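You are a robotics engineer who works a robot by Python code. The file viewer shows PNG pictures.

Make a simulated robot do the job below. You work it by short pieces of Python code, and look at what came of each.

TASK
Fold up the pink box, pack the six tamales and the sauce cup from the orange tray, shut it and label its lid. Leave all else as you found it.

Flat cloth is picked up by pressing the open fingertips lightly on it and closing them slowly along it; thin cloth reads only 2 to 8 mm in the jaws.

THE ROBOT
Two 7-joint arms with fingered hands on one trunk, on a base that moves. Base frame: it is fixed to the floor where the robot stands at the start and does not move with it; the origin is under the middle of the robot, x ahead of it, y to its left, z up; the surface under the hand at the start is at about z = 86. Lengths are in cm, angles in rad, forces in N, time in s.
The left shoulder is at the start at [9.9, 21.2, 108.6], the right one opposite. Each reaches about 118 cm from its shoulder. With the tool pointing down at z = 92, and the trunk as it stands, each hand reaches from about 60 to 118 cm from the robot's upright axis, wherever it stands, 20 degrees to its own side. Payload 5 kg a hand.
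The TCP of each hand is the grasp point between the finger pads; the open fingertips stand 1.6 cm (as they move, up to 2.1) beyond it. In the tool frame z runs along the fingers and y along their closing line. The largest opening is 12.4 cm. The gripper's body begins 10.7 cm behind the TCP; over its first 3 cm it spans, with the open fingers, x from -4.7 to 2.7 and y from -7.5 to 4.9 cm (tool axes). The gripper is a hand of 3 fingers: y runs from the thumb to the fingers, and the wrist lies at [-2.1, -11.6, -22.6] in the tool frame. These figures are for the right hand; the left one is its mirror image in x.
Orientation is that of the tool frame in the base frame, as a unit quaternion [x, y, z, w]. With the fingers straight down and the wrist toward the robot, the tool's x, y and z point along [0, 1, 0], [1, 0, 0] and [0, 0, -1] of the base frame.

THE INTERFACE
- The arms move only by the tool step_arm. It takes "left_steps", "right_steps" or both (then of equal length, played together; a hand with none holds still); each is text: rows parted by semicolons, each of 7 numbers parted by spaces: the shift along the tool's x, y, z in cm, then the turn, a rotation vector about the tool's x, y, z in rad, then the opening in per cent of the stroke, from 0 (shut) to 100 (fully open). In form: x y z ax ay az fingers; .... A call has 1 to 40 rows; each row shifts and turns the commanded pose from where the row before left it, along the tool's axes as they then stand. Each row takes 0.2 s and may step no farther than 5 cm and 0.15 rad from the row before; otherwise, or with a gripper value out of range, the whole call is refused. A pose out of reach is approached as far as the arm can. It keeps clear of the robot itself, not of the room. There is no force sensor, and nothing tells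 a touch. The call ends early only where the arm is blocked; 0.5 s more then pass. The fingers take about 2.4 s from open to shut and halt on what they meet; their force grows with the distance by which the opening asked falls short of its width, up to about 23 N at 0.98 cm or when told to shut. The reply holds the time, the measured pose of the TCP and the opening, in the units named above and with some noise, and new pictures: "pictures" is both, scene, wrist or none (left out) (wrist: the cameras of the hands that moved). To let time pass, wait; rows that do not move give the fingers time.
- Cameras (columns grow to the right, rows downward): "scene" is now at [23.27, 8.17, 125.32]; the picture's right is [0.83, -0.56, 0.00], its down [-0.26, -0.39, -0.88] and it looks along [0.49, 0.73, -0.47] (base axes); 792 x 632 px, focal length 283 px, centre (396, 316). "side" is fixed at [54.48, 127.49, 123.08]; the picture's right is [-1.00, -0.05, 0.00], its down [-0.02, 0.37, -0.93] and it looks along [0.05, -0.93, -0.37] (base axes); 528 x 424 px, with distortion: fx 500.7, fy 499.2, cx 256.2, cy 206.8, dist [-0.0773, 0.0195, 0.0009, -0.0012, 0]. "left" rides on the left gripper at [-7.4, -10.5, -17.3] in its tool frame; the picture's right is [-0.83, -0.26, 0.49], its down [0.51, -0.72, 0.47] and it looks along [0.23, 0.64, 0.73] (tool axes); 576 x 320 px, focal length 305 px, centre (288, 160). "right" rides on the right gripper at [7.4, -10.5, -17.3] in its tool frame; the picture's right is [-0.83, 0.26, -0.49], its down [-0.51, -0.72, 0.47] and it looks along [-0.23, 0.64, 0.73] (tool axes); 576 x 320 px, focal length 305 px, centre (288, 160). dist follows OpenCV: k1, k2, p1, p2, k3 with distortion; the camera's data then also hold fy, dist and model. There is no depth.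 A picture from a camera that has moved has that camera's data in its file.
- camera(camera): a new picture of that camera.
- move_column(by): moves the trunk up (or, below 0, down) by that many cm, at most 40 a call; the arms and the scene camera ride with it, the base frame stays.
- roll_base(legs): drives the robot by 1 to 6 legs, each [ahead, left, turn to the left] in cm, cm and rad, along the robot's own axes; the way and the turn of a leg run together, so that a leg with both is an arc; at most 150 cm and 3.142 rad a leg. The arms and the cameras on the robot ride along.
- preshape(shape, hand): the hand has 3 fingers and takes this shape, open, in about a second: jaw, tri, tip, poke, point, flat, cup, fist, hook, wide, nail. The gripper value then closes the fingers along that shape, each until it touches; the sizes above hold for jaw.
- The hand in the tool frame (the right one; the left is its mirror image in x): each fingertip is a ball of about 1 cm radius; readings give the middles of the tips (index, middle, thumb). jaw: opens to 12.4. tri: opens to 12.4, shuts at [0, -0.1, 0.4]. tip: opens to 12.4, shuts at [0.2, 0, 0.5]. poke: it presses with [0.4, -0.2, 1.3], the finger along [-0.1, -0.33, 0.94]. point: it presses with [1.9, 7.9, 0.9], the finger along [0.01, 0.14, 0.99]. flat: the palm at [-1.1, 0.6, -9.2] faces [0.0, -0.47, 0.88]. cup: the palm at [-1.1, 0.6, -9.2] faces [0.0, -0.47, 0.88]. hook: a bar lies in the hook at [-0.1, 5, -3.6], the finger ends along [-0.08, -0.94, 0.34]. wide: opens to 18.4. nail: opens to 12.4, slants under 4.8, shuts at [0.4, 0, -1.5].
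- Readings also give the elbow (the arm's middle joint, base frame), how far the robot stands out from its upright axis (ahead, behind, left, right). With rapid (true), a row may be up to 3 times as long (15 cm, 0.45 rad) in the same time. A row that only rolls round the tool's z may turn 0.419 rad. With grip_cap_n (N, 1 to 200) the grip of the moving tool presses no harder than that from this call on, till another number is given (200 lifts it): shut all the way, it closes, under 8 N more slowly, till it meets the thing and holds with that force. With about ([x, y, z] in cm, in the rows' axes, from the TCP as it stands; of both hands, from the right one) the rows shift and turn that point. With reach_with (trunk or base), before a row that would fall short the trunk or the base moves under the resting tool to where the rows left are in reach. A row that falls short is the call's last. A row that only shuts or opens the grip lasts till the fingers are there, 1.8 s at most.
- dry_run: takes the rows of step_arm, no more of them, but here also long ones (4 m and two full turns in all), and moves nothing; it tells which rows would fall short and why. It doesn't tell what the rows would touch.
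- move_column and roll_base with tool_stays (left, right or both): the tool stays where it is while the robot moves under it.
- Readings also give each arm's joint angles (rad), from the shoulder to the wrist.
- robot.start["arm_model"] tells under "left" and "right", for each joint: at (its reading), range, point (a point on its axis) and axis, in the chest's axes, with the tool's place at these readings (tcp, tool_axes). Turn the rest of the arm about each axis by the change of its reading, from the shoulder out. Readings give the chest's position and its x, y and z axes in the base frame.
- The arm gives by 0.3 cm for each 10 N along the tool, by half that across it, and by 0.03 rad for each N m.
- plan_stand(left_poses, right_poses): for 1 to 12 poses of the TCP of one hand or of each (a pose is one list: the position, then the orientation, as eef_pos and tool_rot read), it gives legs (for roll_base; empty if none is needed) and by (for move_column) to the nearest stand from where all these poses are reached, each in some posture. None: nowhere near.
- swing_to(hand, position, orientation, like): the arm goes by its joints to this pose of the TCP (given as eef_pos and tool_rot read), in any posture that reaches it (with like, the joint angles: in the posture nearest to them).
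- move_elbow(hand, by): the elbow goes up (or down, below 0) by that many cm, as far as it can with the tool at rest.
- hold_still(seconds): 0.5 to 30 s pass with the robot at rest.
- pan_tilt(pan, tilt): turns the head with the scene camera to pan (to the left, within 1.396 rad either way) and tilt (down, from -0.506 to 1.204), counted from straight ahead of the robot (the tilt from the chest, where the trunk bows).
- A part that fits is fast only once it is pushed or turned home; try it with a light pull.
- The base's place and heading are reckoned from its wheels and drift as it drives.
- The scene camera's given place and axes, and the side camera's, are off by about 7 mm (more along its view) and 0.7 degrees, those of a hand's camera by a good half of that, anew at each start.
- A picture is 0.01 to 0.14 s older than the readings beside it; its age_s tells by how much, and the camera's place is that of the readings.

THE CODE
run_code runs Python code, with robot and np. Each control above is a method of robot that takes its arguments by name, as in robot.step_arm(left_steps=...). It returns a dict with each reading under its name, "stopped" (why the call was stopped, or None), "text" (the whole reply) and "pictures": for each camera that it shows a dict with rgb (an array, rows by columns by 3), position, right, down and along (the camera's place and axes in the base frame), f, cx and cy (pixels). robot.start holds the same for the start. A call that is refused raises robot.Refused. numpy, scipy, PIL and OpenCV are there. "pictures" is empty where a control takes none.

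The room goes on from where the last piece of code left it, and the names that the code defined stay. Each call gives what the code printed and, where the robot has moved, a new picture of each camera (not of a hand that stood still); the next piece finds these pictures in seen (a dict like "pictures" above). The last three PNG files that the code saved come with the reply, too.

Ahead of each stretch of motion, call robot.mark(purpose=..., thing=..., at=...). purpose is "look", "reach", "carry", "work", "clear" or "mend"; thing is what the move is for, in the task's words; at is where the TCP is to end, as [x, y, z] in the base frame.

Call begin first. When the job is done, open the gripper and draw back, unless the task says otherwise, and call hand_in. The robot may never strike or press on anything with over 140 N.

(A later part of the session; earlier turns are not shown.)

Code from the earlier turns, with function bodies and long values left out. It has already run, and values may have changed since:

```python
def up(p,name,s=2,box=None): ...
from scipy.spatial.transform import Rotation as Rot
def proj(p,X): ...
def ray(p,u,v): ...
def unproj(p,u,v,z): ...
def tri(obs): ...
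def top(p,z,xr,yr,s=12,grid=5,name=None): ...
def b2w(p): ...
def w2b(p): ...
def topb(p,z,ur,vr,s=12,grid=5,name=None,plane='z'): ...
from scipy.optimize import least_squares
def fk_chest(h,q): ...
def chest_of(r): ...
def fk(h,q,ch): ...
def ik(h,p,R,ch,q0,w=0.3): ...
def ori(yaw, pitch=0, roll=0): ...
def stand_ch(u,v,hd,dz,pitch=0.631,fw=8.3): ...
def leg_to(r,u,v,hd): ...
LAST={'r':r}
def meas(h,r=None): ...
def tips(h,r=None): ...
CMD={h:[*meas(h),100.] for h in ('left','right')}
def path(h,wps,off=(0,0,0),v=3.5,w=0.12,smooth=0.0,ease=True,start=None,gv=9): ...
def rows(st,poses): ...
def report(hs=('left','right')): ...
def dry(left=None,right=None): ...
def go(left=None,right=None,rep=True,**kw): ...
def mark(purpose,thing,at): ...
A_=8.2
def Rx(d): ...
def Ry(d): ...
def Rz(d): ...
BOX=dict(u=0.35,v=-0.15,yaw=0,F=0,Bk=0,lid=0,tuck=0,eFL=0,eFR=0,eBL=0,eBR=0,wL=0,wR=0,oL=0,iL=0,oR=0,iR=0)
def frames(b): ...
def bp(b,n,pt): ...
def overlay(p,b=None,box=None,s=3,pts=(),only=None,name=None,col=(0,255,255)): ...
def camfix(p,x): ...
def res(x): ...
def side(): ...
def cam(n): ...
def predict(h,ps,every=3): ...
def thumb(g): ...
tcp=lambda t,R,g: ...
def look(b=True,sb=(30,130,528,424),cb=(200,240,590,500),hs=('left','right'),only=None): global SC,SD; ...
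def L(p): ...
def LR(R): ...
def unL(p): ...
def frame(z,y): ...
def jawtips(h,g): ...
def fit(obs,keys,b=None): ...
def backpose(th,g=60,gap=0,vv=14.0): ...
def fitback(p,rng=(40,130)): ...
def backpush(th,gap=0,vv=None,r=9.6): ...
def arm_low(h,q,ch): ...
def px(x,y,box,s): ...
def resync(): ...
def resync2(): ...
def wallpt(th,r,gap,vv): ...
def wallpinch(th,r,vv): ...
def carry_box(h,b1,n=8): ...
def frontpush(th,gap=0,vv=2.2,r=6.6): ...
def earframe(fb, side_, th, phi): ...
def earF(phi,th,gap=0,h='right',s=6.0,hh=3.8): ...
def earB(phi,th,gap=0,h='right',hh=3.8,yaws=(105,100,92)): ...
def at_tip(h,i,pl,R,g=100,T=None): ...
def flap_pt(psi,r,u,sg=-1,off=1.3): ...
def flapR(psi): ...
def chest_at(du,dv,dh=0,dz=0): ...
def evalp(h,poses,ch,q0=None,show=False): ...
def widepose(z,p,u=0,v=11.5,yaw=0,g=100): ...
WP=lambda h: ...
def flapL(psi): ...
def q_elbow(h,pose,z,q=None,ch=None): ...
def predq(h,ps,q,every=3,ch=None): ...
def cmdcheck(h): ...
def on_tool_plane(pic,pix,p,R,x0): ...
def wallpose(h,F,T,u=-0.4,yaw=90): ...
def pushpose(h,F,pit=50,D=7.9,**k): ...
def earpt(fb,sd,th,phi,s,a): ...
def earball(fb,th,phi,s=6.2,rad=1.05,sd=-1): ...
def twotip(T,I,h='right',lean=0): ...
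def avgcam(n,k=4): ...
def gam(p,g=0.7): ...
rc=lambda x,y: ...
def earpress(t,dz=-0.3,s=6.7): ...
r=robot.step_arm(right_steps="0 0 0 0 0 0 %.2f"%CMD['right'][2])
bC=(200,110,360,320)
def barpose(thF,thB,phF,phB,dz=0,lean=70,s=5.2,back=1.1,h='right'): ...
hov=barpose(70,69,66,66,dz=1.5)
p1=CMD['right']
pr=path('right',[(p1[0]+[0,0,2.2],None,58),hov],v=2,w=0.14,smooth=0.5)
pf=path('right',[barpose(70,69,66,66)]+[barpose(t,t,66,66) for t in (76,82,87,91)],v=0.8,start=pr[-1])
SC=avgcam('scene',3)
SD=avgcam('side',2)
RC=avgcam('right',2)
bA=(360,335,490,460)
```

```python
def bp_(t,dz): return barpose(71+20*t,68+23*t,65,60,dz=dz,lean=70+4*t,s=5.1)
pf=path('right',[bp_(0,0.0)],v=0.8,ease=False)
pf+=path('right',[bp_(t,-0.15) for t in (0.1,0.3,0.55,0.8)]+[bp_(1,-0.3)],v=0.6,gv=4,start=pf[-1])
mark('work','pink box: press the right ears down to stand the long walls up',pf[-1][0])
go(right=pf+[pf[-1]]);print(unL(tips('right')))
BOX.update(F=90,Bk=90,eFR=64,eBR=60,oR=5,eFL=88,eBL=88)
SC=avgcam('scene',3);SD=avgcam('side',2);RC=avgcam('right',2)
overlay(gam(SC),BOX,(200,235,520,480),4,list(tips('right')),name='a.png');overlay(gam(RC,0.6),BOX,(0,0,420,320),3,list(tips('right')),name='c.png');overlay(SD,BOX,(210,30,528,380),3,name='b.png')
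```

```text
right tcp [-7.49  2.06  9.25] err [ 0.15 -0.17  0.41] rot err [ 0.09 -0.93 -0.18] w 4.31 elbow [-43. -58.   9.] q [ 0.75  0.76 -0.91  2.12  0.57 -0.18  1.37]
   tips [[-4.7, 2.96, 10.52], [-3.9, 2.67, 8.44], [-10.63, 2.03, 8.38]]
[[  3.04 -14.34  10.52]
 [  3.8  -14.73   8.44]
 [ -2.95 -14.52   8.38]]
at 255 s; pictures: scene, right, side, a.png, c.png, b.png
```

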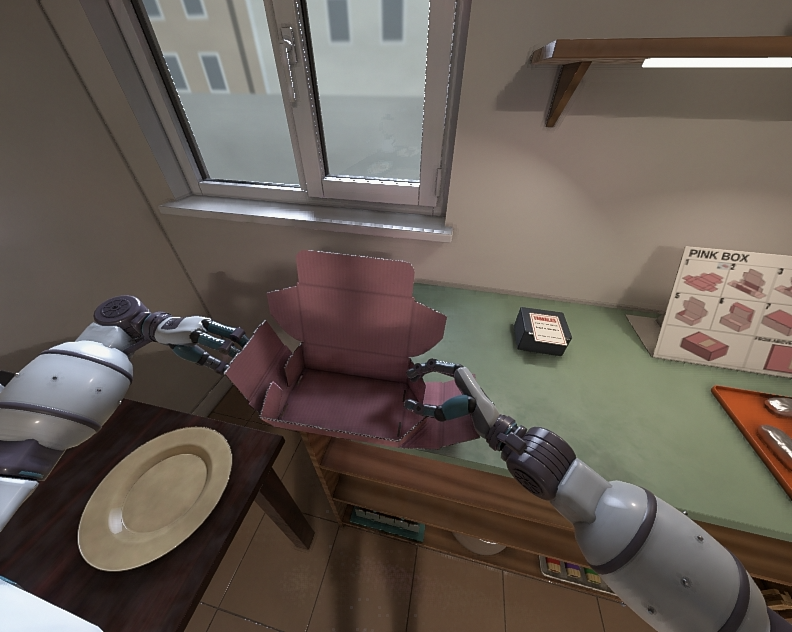

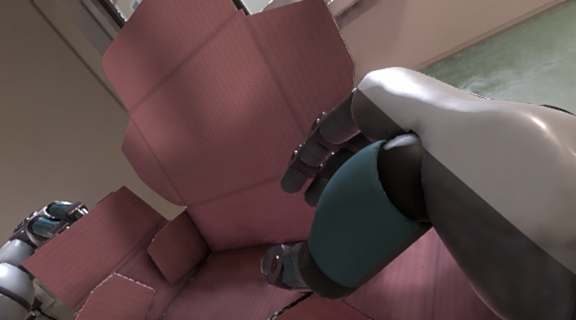

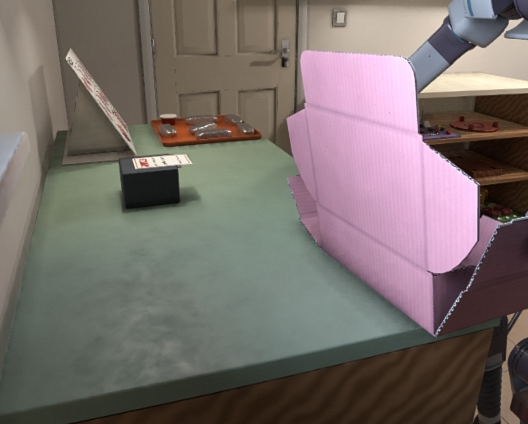

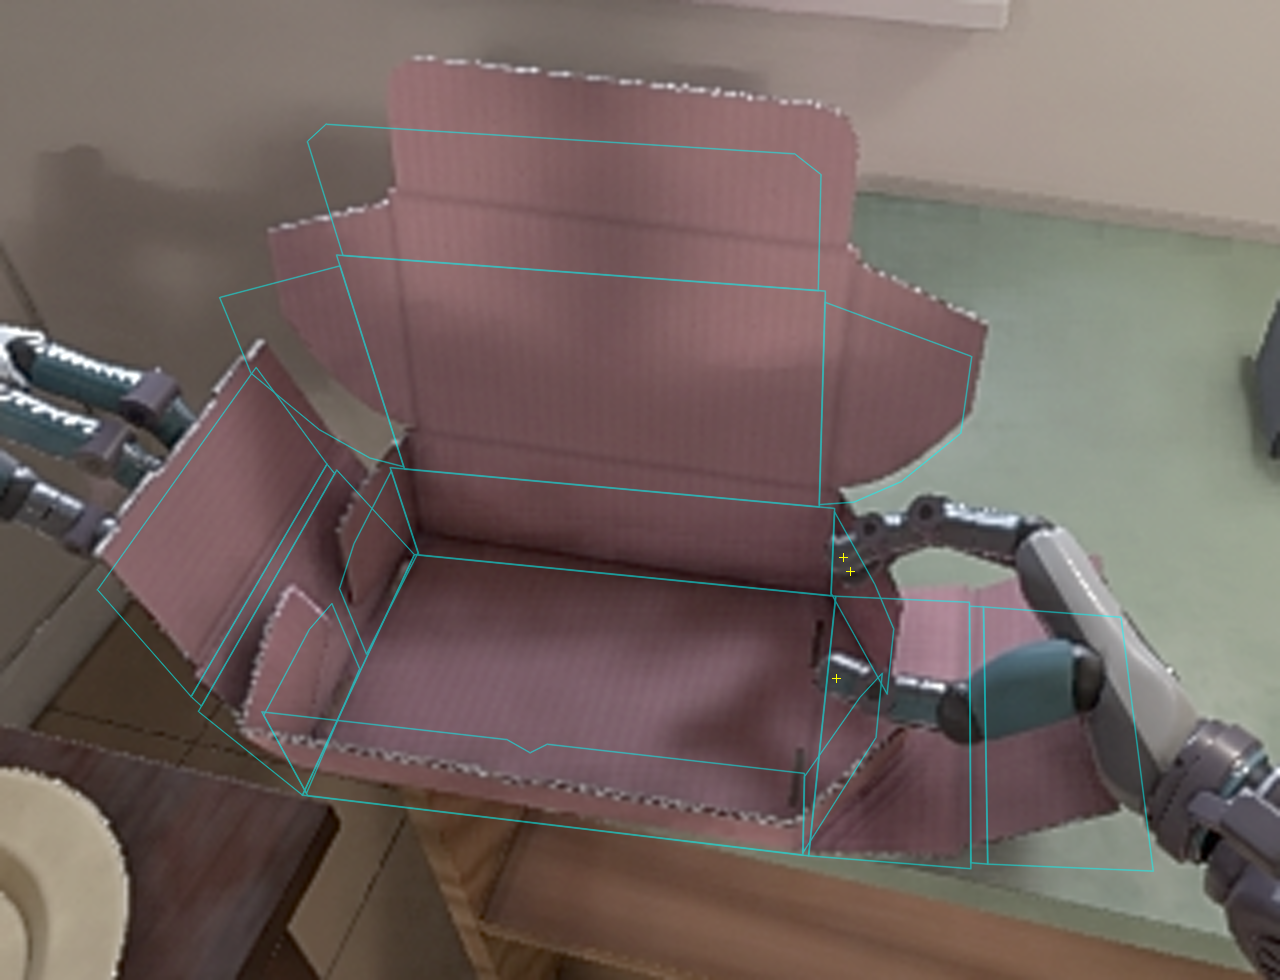

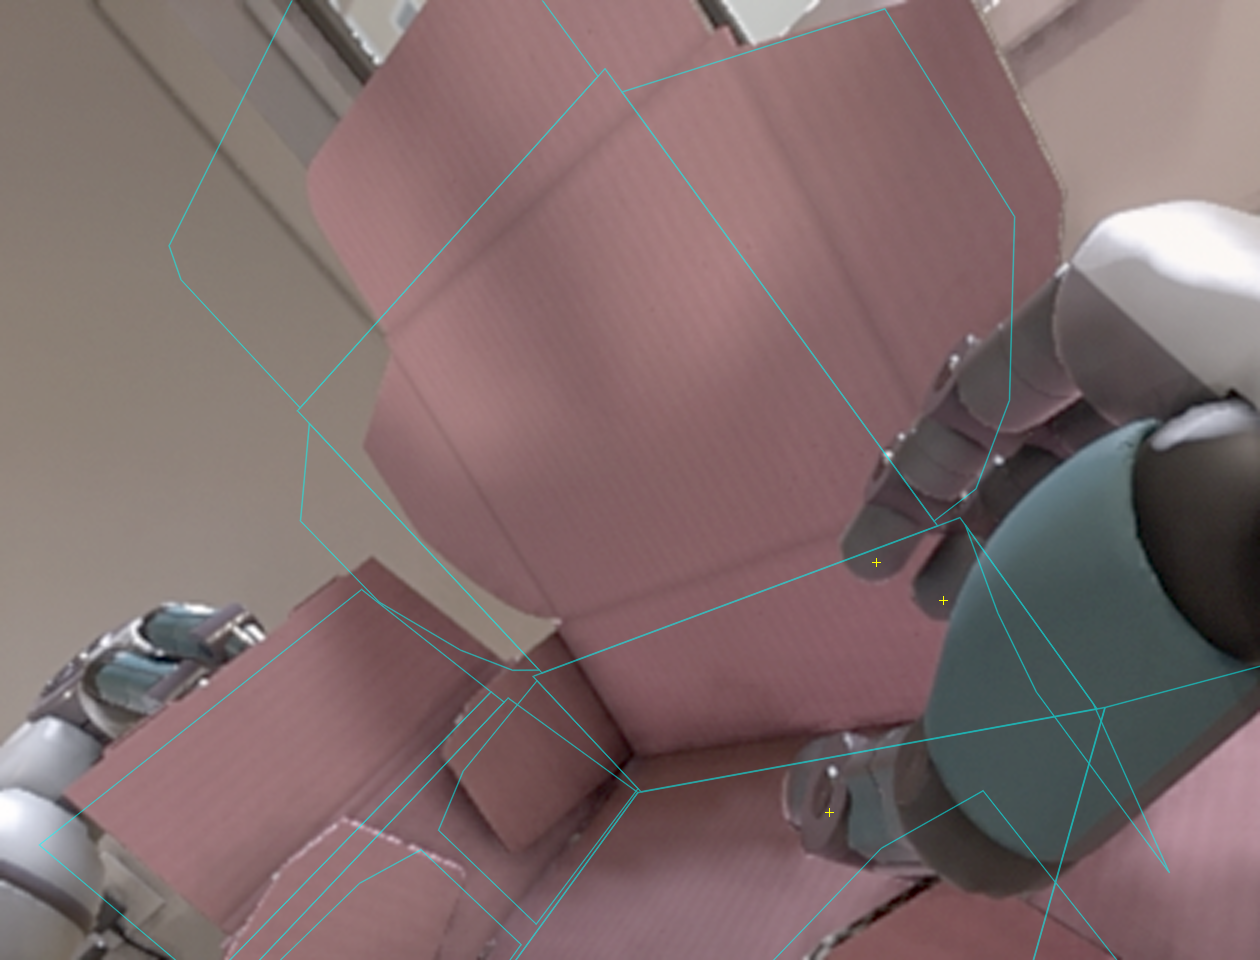

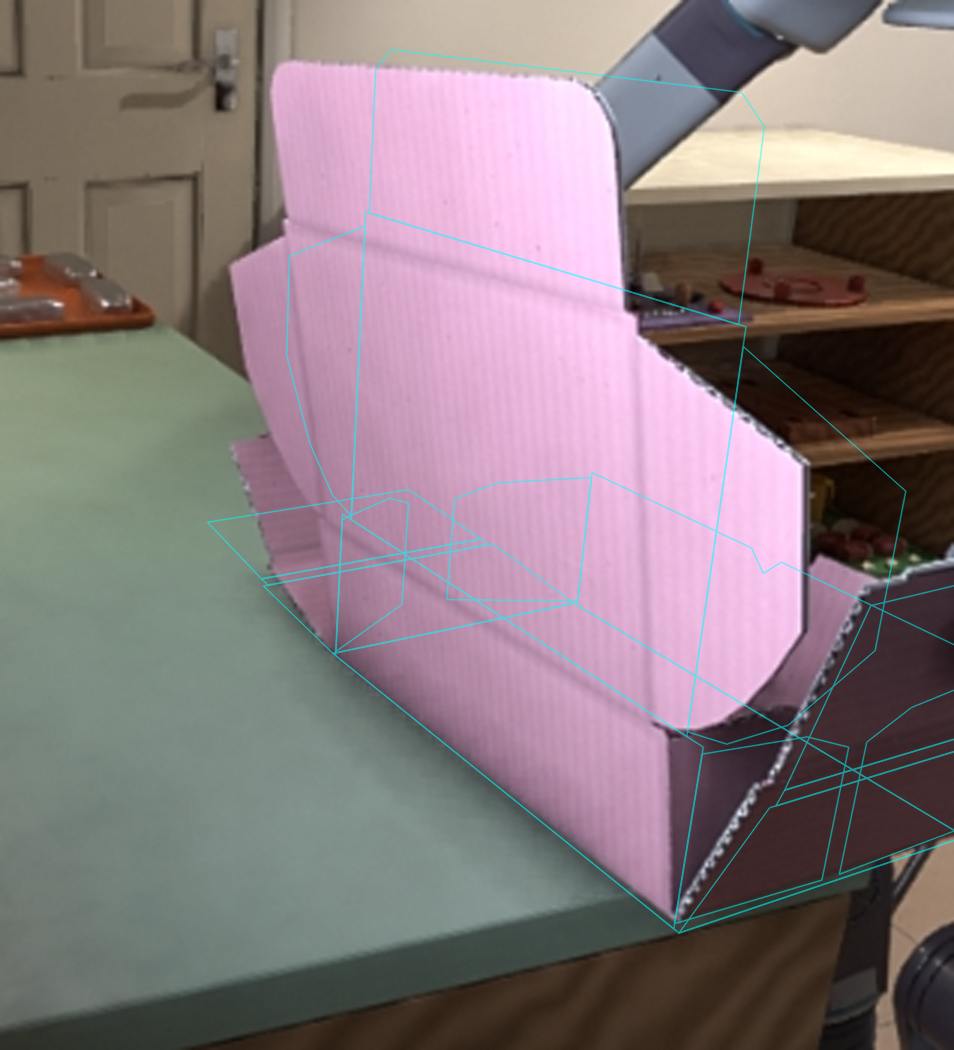

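```python
p1=CMD['right'];Rn=LR(ori(-8,0,55))
pr=path('right',[(p1[0]+[0,0,1.8],None,45),(L((-2.0,-15.0,13.0)),Rn,70)],v=1.6,w=0.12,smooth=0.4)
for p,R,g in pr[::2]: print(round(g),unL(p+jawtips('right',g)@R.T).round(1).tolist())
mark('mend','pink box: take the back-right ear and the front wall instead',pr[-1][0])
go(right=pr)
LAST['r']=robot.preshape(shape='wide',hand='right');CMD['right'][2]=100;report(('right',))
BOX.update(F=71,Bk=69,eFR=55,eBR=55,oR=30,eFL=80,eBL=80)
SC=avgcam('scene',3);SD=avgcam('side',2);RC=avgcam('right',2)
overlay(gam(SC),BOX,(200,235,520,480),4,list(tips('right')),name='a.png');overlay(gam(RC,0.6),BOX,(0,0,420,320),3,list(tips('right')),name='c.png');overlay(SD,BOX,(210,30,528,380),3,name='b.png')
```

```text
37 [[3.1, -14.0, 10.7], [3.6, -14.7, 8.5], [-3.3, -14.3, 8.5]]
50 [[3.6, -14.1, 12.4], [3.9, -15.0, 10.2], [-4.5, -14.3, 10.3]]
63 [[3.5, -14.6, 13.1], [3.5, -15.7, 11.0], [-6.3, -14.1, 11.9]]
70 [[3.4, -14.9, 13.4], [3.2, -16.2, 11.4], [-7.3, -13.9, 12.8]]
right tcp [-9.58  1.56 12.88] err [ 0.04 -0.12 -0.12] rot err [-0.05  0.11 -0.01] w 8.15 elbow [-39. -55.   8.] q [ 0.81  0.69 -0.81  2.38  0.46 -0.97  1.59]
   tips [[-4.42, 2.41, 13.33], [-4.4, 1.07, 11.19], [-14.88, 1.9, 12.63]]
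right tcp [-9.54  1.53 12.87] err [ 0.08 -0.14 -0.13] rot err [-0.05  0.11 -0.01] w 18.14 elbow [-39. -55.   8.] q [ 0.81  0.69 -0.81  2.38  0.46 -0.97  1.59]
   tips [[0.28, 0.68, 14.56], [0.25, -0.85, 12.49], [-19.75, 0.2, 13.75]]
at 258 s; pictures: scene, right, side, a.png, c.png, b.png
```

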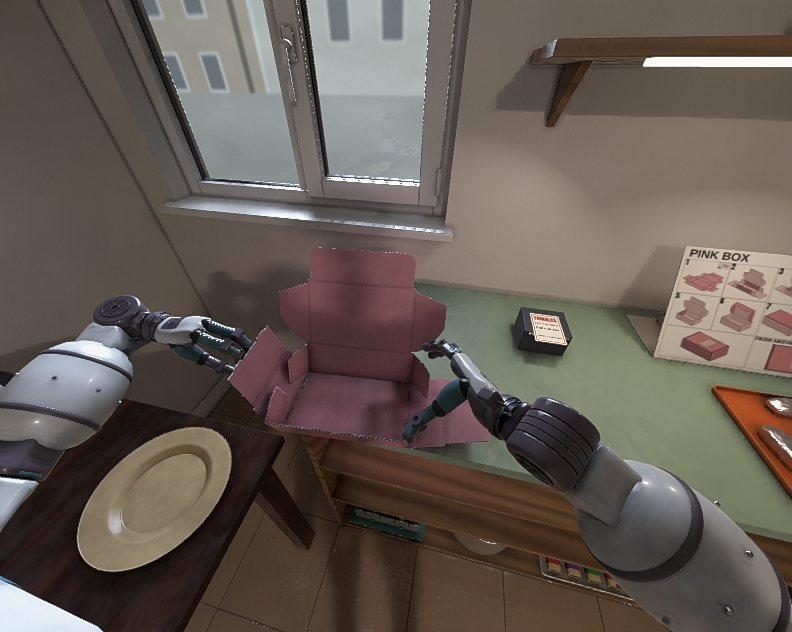

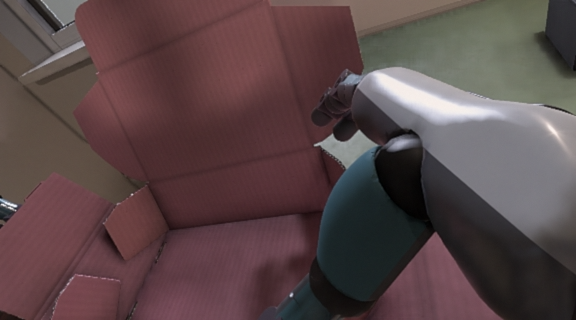

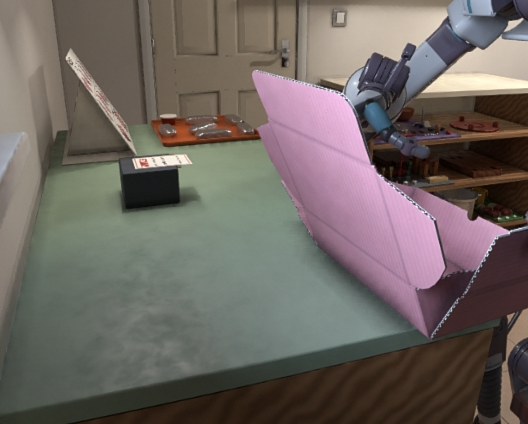

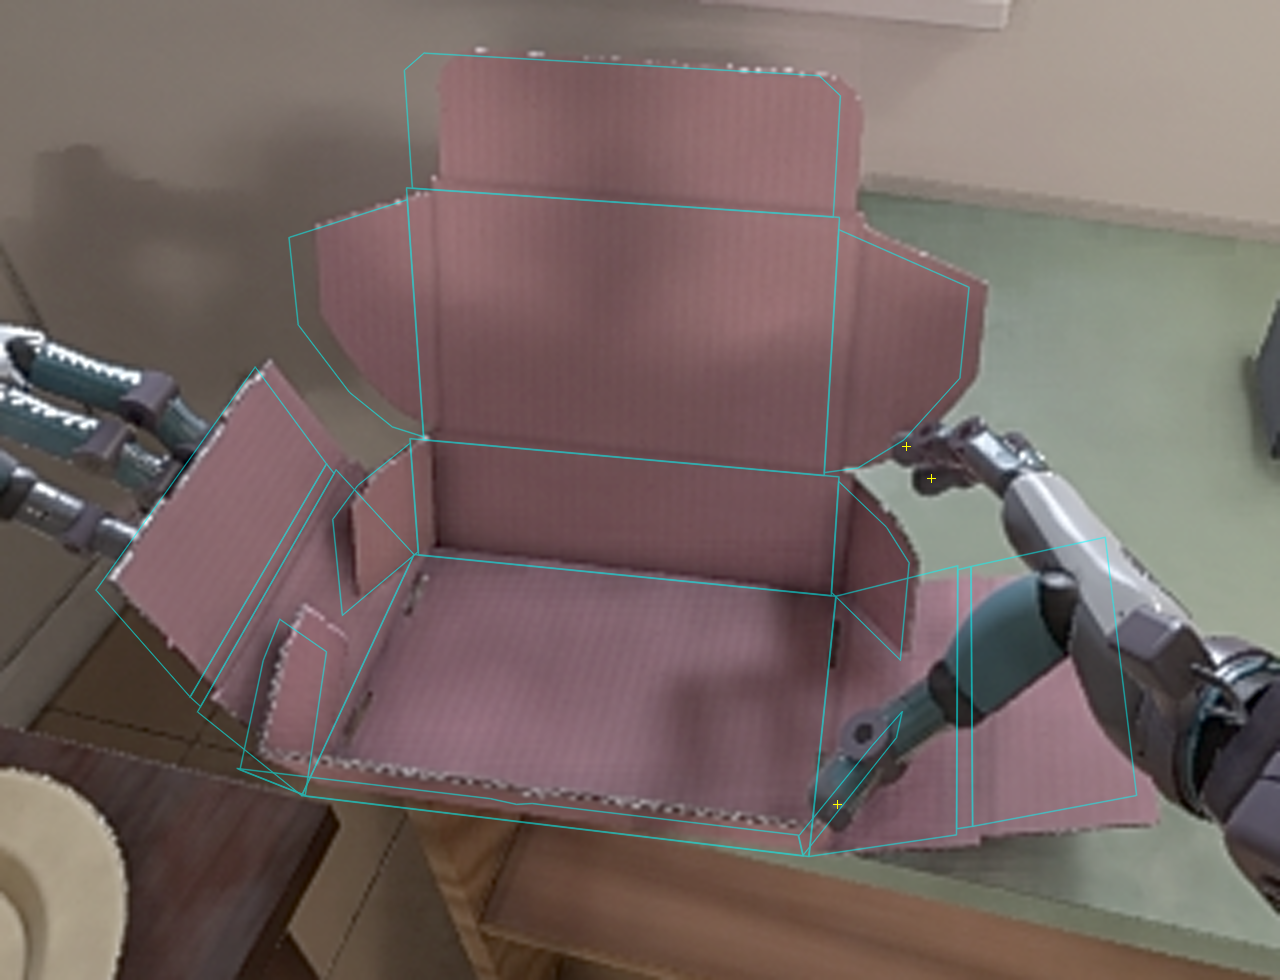

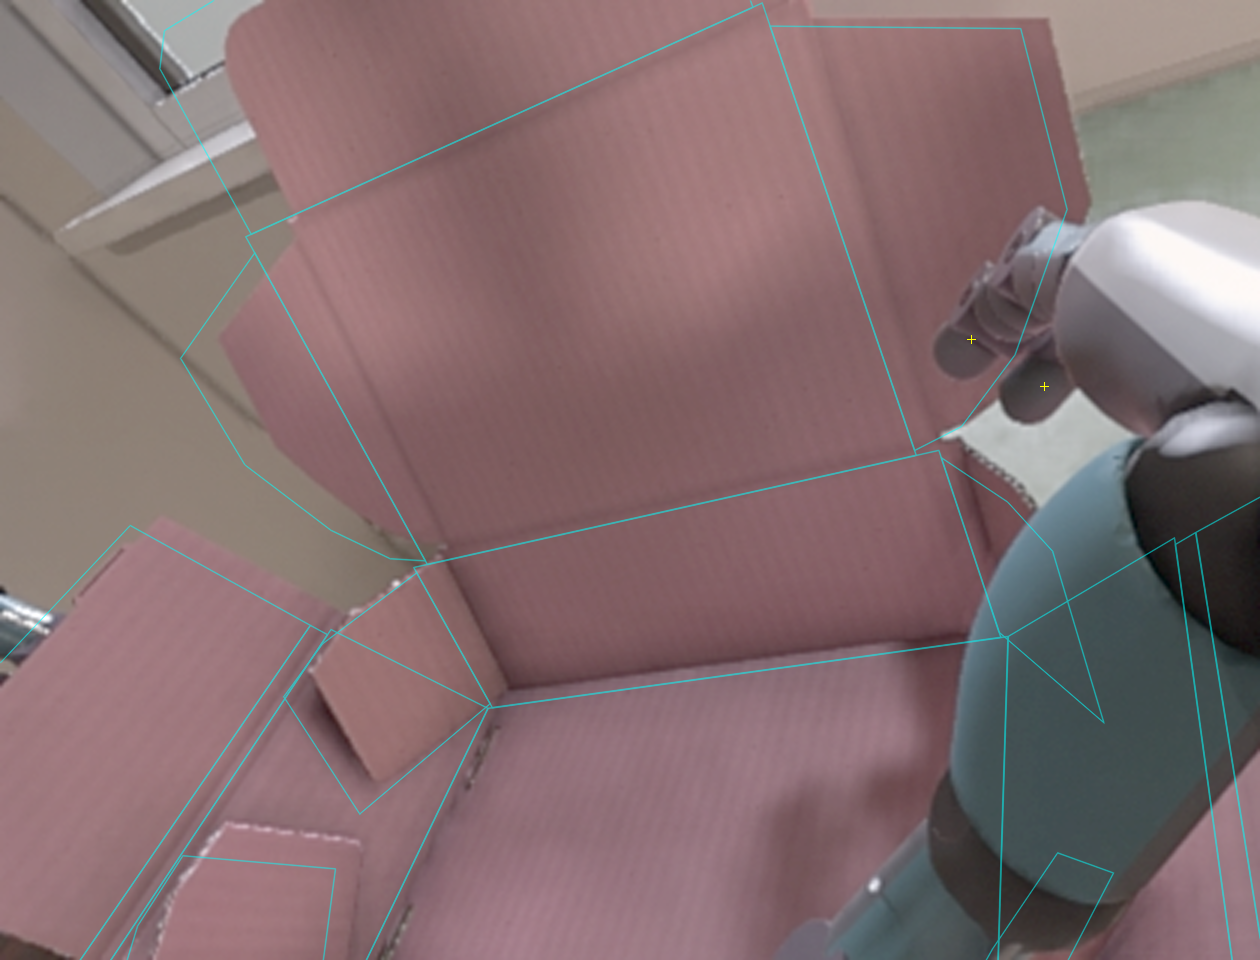

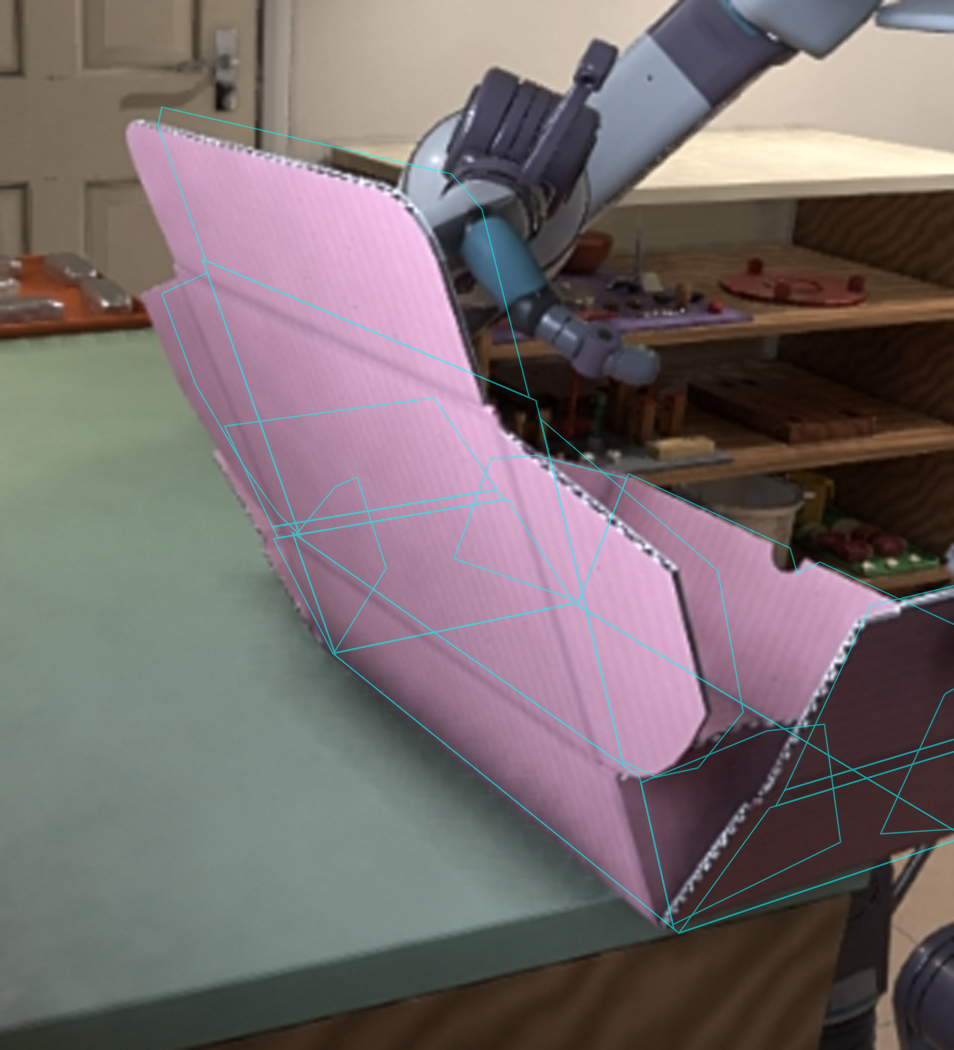

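```python
bA=(385,335,500,455);bL=(255,330,325,440)
overlay(gam(SC),None,bA,9,list(tips('right')),name='a.png');overlay(gam(SC),None,bL,9,name='c.png')
print(LAST['r']['right_fingertips'])
```

```text
[[0.99, 9.83, -1.57], [-1.59, 9.82, -1.63], [-0.14, -10.19, -1.7]]
at 258 s; pictures: a.png, c.png
```

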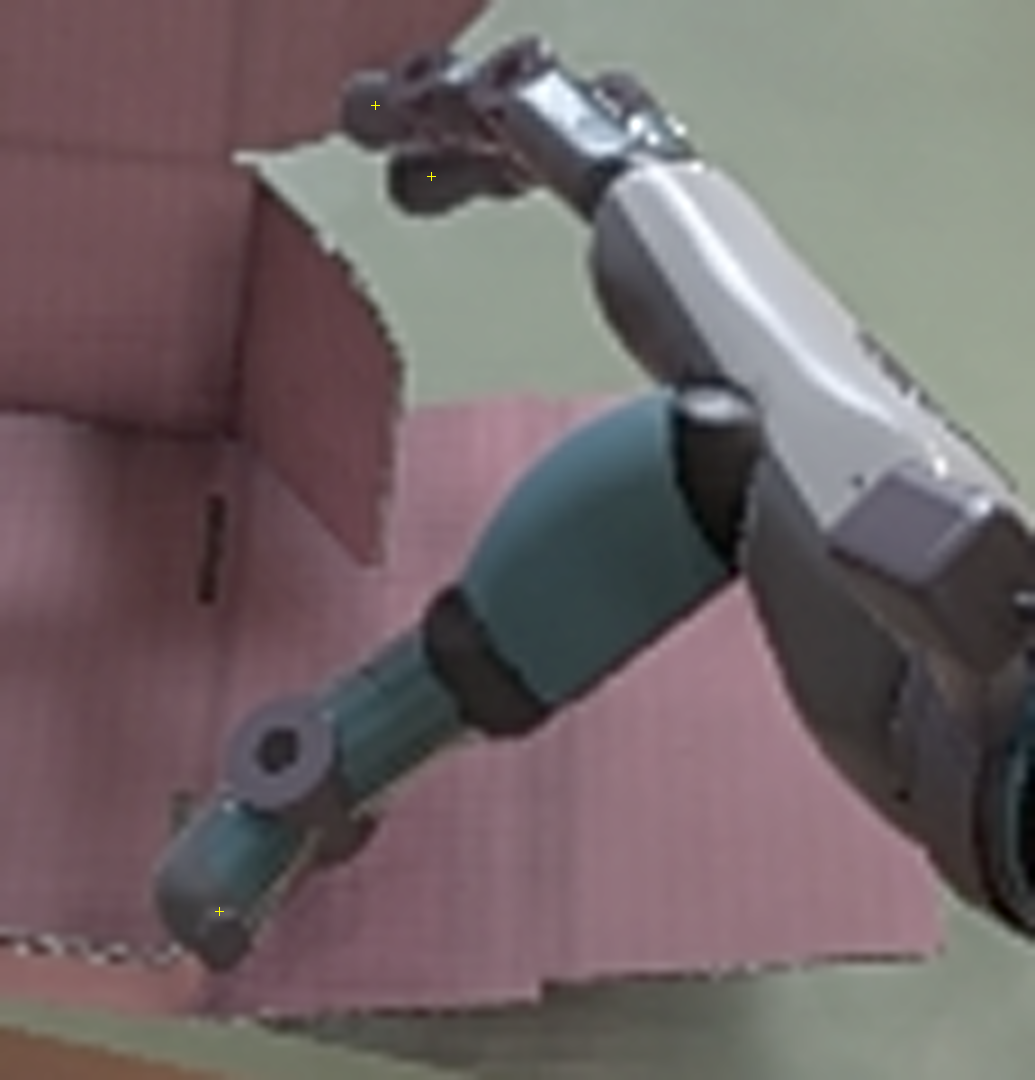

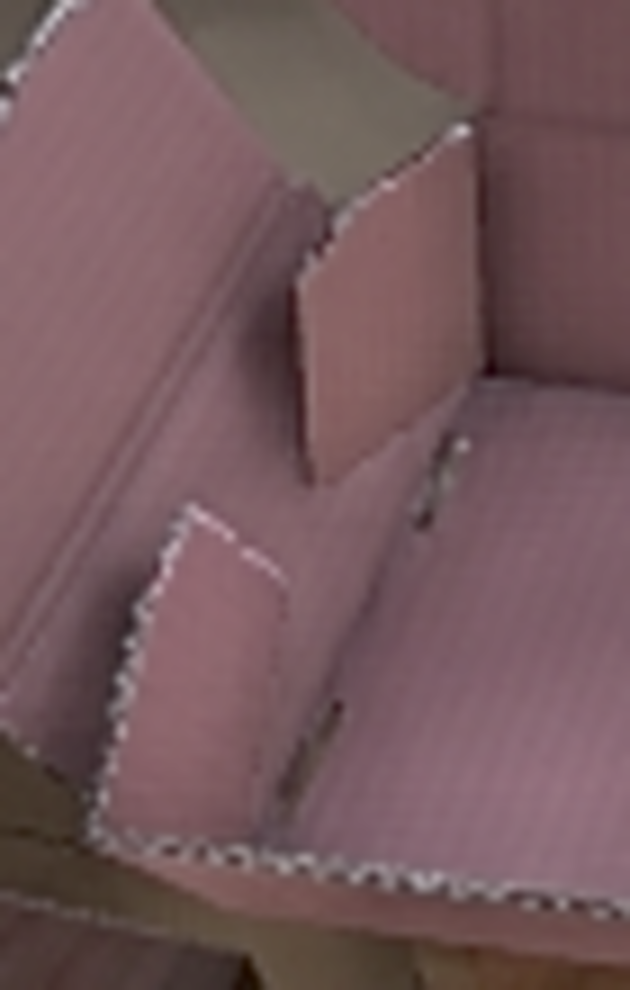

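```python
sb=(210,30,528,380)
A=lambda x,y:px(x,y,bA,9);Lf=lambda x,y:px(x,y,bL,9)
obs=[(SC,('floor',(8.1,-13.45)),A(233,435)),(SC,('eBR',(8.2,0)),A(258,172)),(SC,('eBR',(6.6,-7.7)),A(398,372)),(SC,('eBR',(0.25,-7.7)),A(372,565)),(SC,('floor',(-8.2,-13.6)),A(195,1015)),(SC,('oR',(-8.2,-8.3)),A(540,998)),(SC,('iR',(-7.6,-8.15)),A(940,950)),
 (SC,('floor',(8.1,13.45)),Lf(485,375)),(SC,('eBL',(8.2,0)),Lf(468,128)),(SC,('eBL',(6.6,7.7)),Lf(301,285)),(SC,('eBL',(0.25,7.7)),Lf(315,485)),(SC,('eFL',(-6.6,7.7)),Lf(193,510)),(SC,('eFL',(-0.25,7.7)),Lf(287,582)),(SC,('F',(-8.3,13.45)),Lf(97,843)),(SC,('oL',(8.2,8.3)),Lf(305,185)),
 (SC,('iL',(7.6,8.15)),px(270,360,(200,235,520,480),4)),(SC,('iL',(-7.6,8.15)),px(110,578,(200,235,520,480),4)),
 (SD,('floor',(8.2,13.6)),px(663,922,sb,3)),(SD,('Bk',(8.3,13.45)),px(620,775,sb,3)),(SD,('F',(-8.3,0)),px(790,555,sb,3))]
b=fit(obs,['u','v','yaw','F','Bk','eBR','oR','eBL','eFL','oL','iL']);BOX.update(b);B0=dict(BOX)
print([(proj(p,b2w(bp(BOX,*m)))-q).round(1).tolist() for p,m,q in obs])
def widetips(h,g):
    s=1 if h=='right' else -1;y=1.0+9.2*g/100;z=np.interp(y,[1,7.15,8.2,9.2,9.9,10.2],[0.48,0.45,0.1,-0.7,-1.55,-1.95])
    return np.array([[s*0.85,y-0.03,z],[-s*1.55,y,z],[0,-y-0.1,z-0.15]])
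def gpose(thF,thB,ph,dI=0,dT=0,lean=50,yaw=-16,s=5.6,lat=None,zT=8.0,offT=1.05):
    o,A_e,d,m=earframe(1,-1,thB,ph);e=o+A_e*np.interp(s,[0,5.3,7.7],[8,7.6,6.6])+d*s
    t=np.radians(thF);aF=np.array([-np.cos(t),0,np.sin(t)]);nF=np.array([-np.sin(t),0,-np.cos(t)])
    T=np.array([-A_,0,0.15])+aF*zT+nF*(offT+dT)
    def pose(x):
        R=ori(yaw,x[0],lean);J=widetips('right',x[1]);return R,J
    sep=2.4*ori(yaw,0,lean)[:,0]@m;lt=sep-1.12 if lat is None else lat
    nE=A_e*np.cos(np.radians(12))+d*np.sin(np.radians(12))
    I=e+m*lt+nE*(np.sqrt(0.98**2-max(lt-0.14,0)**2)+dI)
    def res(x):
        R,J=pose(x);Tt=I+R@(J[2]-J[0]);return [Tt[0]-T[0],Tt[2]-T[2]]
    x=least_squares(res,[0,80]).x;R,J=pose(x)
    return L(I-R@J[0]),LR(R),float(x[1])
for t in (0,0.5,1):
    p,R,g=gpose(B0['F']+(90-B0['F'])*t,B0['Bk']+(90-B0['Bk'])*t,B0['eBR']+(92-B0['eBR'])*t);print(t,round(g,1),unL(p+widetips('right',g)@R.T).round(2).tolist(),Rz(-BOX['yaw'])@R[:,2],Rz(-BOX['yaw'])@R[:,1])
    evalp('right',[(p,R,g)],chest_of(LAST['r']),show=True)
```

```text
{'u': -9.0, 'v': 16.3, 'yaw': 6.9, 'F': 72.5, 'Bk': 68.0, 'eBR': 57.6, 'oR': 20.7, 'eBL': 81.8, 'eFL': 83.1, 'oL': 70.2, 'iL': 2.9} res 3.1
[[-0.4, 0.0], [-1.1, -0.6], [-0.3, -1.9], [0.2, 1.2], [-2.4, -0.1], [-0.7, -0.1], [1.3, -0.2], [-1.3, 1.1], [-1.0, -0.7], [-0.6, 1.1], [-0.2, 3.1], [-0.2, 0.8], [0.2, 1.8], [-2.2, 0.1], [0.1, 0.2], [-0.4, 0.2], [0.4, 0.7], [-2.7, 0.9], [-2.2, -0.8], [-0.9, -1.2]]
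0 95.4 [[6.66, -16.31, 9.85], [6.27, -17.81, 8.02], [-11.61, -9.49, 7.46]] [ 0.35  0.69 -0.64] [ 0.92 -0.38  0.09]
[-9.5  3.9  7.4] [ 0.64  0.5  -0.88  2.37 -0.09 -1.16  1.69] e 0.00 m 0.14 [-32. -22.  12.] [-44. -47.   1.] [-27. -11.  19.]
0.5 73.1 [[4.23, -14.69, 9.5], [3.84, -16.18, 7.66], [-10.45, -9.87, 7.9]] [ 0.31  0.7  -0.64] [ 0.93 -0.35  0.07]
[-10.7   3.3   8.5] [ 0.66  0.53 -0.87  2.41 -0.01 -1.18  1.68] e 0.00 m 0.11 [-32. -23.  14.] [-44. -49.   2.] [-27. -12.  21.]
1 53.4 [[2.42, -12.87, 8.56], [2.02, -14.36, 6.72], [-9.25, -10.4, 8.15]] [ 0.19  0.74 -0.64] [ 0.97 -0.26 -0.01]
[-11.    3.7   8.3] [ 0.72  0.57 -0.87  2.39  0.18 -1.15  1.66] e 0.00 m 0.13 [-29. -25.  15.] [-41. -50.   4.] [-25. -13.  21.]
at 258 s; pictures: none, as the robot has not moved
```

```python
def gpose(thF,thB,ph,dI=0,dT=0,lean=50,yaw=-14,s=5.6,dl=0,up=0):
    o,A_e,d,m=earframe(1,-1,thB,ph);e=o+A_e*np.interp(s,[0,5.3,7.7],[8,7.6,6.6])+d*s
    t=np.radians(thF);aF=np.array([-np.cos(t),0,np.sin(t)]);nF=np.array([-np.sin(t),0,-np.cos(t)])
    C=np.array([-A_,0,0.15])+aF*8.3+nF*0.14
    nE=A_e*np.cos(np.radians(12))+d*np.sin(np.radians(12))
    def geo(x):
        R=ori(yaw,x[0],lean);J=widetips('right',x[1]);lt=(R@(J[0]-J[1]))@m-1.1
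        I=e+m*(lt+dl)+nE*(np.sqrt(0.98**2-max(lt-0.14,0)**2)+dI)
        sp=np.radians(np.interp(2+0.184*x[1],[6.6,14.1,20.4],[-25,20,52]));k=R@np.array([0,np.sin(sp),-np.cos(sp)]);k[1]=0;k/=np.linalg.norm(k)
        if k@nF>0: k=aF
        n=np.array([-k[2],0,k[0]]);return R,J,I,C-0.7*k+(1.03+dT)*n
    def res(x):
        R,J,I,T=geo(x);Tt=I+R@(J[2]-J[0]);return [Tt[0]-T[0],Tt[2]-T[2]]
    x=least_squares(res,[0,80]).x;R,J,I,T=geo(x)
    return L(I-R@J[0]+[0,0,up]),LR(R),float(min(x[1],100))
def G(t,dI=-0.1,**k):
    return gpose(B0['F']+(90-B0['F'])*t,B0['Bk']+(90.5-B0['Bk'])*t,np.interp(t,[0,0.65,1],[B0['eBR'],88,92]),dI=dI,yaw=np.interp(t,[0,0.65,1],[-14,-9,-10]),**k)
pa=path('right',[G(0,0,dT=0.5,dl=-0.5,up=2.0),G(0,0.1,dT=0.3,dl=-0.45)],v=1.3,smooth=0.3)
pb=path('right',[G(0.03,0)]+[G(t) for t in (0.15,0.3,0.5)],v=0.6,gv=3,start=pa[-1],ease=False)
for p,R,g in pa[-1:]+pb[::2]+[G(0.75),G(1,-0.35)]: print(round(g,1),unL(p+widetips('right',g)@R.T).round(2).tolist())
mark('work','pink box: stand the long walls up',G(1)[0])
go(right=pa,rep=False);print(unL(tips('right')))
go(right=pb+[pb[-1]]);print(unL(tips('right')))
BOX.update(F=81,Bk=79,eBR=81)
SC=avgcam('scene',3);SD=avgcam('side',2);RC=avgcam('right',2)
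overlay(gam(SC),BOX,(200,235,520,480),4,list(tips('right')),name='a.png');overlay(gam(RC,0.6),BOX,(0,0,420,320),3,list(tips('right')),name='c.png');overlay(SD,BOX,(210,30,528,380),3,name='b.png')
```

```text
95.9 [[6.87, -16.64, 9.86], [6.52, -18.14, 8.02], [-12.21, -11.71, 8.61]]
93.2 [[6.49, -16.18, 9.86], [6.15, -17.69, 8.02], [-12.01, -11.12, 8.33]]
87.8 [[5.85, -15.64, 9.74], [5.54, -17.15, 7.91], [-11.74, -11.08, 8.23]]
82.3 [[5.23, -15.11, 9.67], [4.93, -16.63, 7.83], [-11.46, -11.07, 8.17]]
76.9 [[4.66, -14.5, 9.51], [4.39, -16.02, 7.67], [-11.13, -11.0, 8.07]]
71.4 [[4.08, -13.94, 9.37], [3.83, -15.46, 7.54], [-10.81, -10.99, 8.03]]
61.9 [[3.18, -13.11, 8.93], [2.96, -14.64, 7.09], [-10.09, -11.0, 7.87]]
53.1 [[2.43, -12.82, 8.15], [2.19, -14.34, 6.31], [-9.37, -11.6, 7.75]]
[[  6.77 -16.77   9.77]
 [  6.54 -18.42   7.76]
 [-12.13 -11.96   8.51]]
right tcp [-10.84   2.9    8.48] err [ 0.02 -0.13 -0.05] rot err [-0.15 -0.1   0.09] w 13.46 elbow [-42. -52.   4.] q [ 0.71  0.6  -0.87  2.39  0.16 -1.08  1.62]
   tips [[-3.42, 2.78, 9.43], [-3.32, 1.19, 7.5], [-18.61, 3.72, 8.06]]
[[  3.95 -14.06   9.43]
 [  3.86 -15.65   7.5 ]
 [-11.02 -11.3    8.06]]
at 262 s; pictures: scene, right, side, a.png, c.png, b.png
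```

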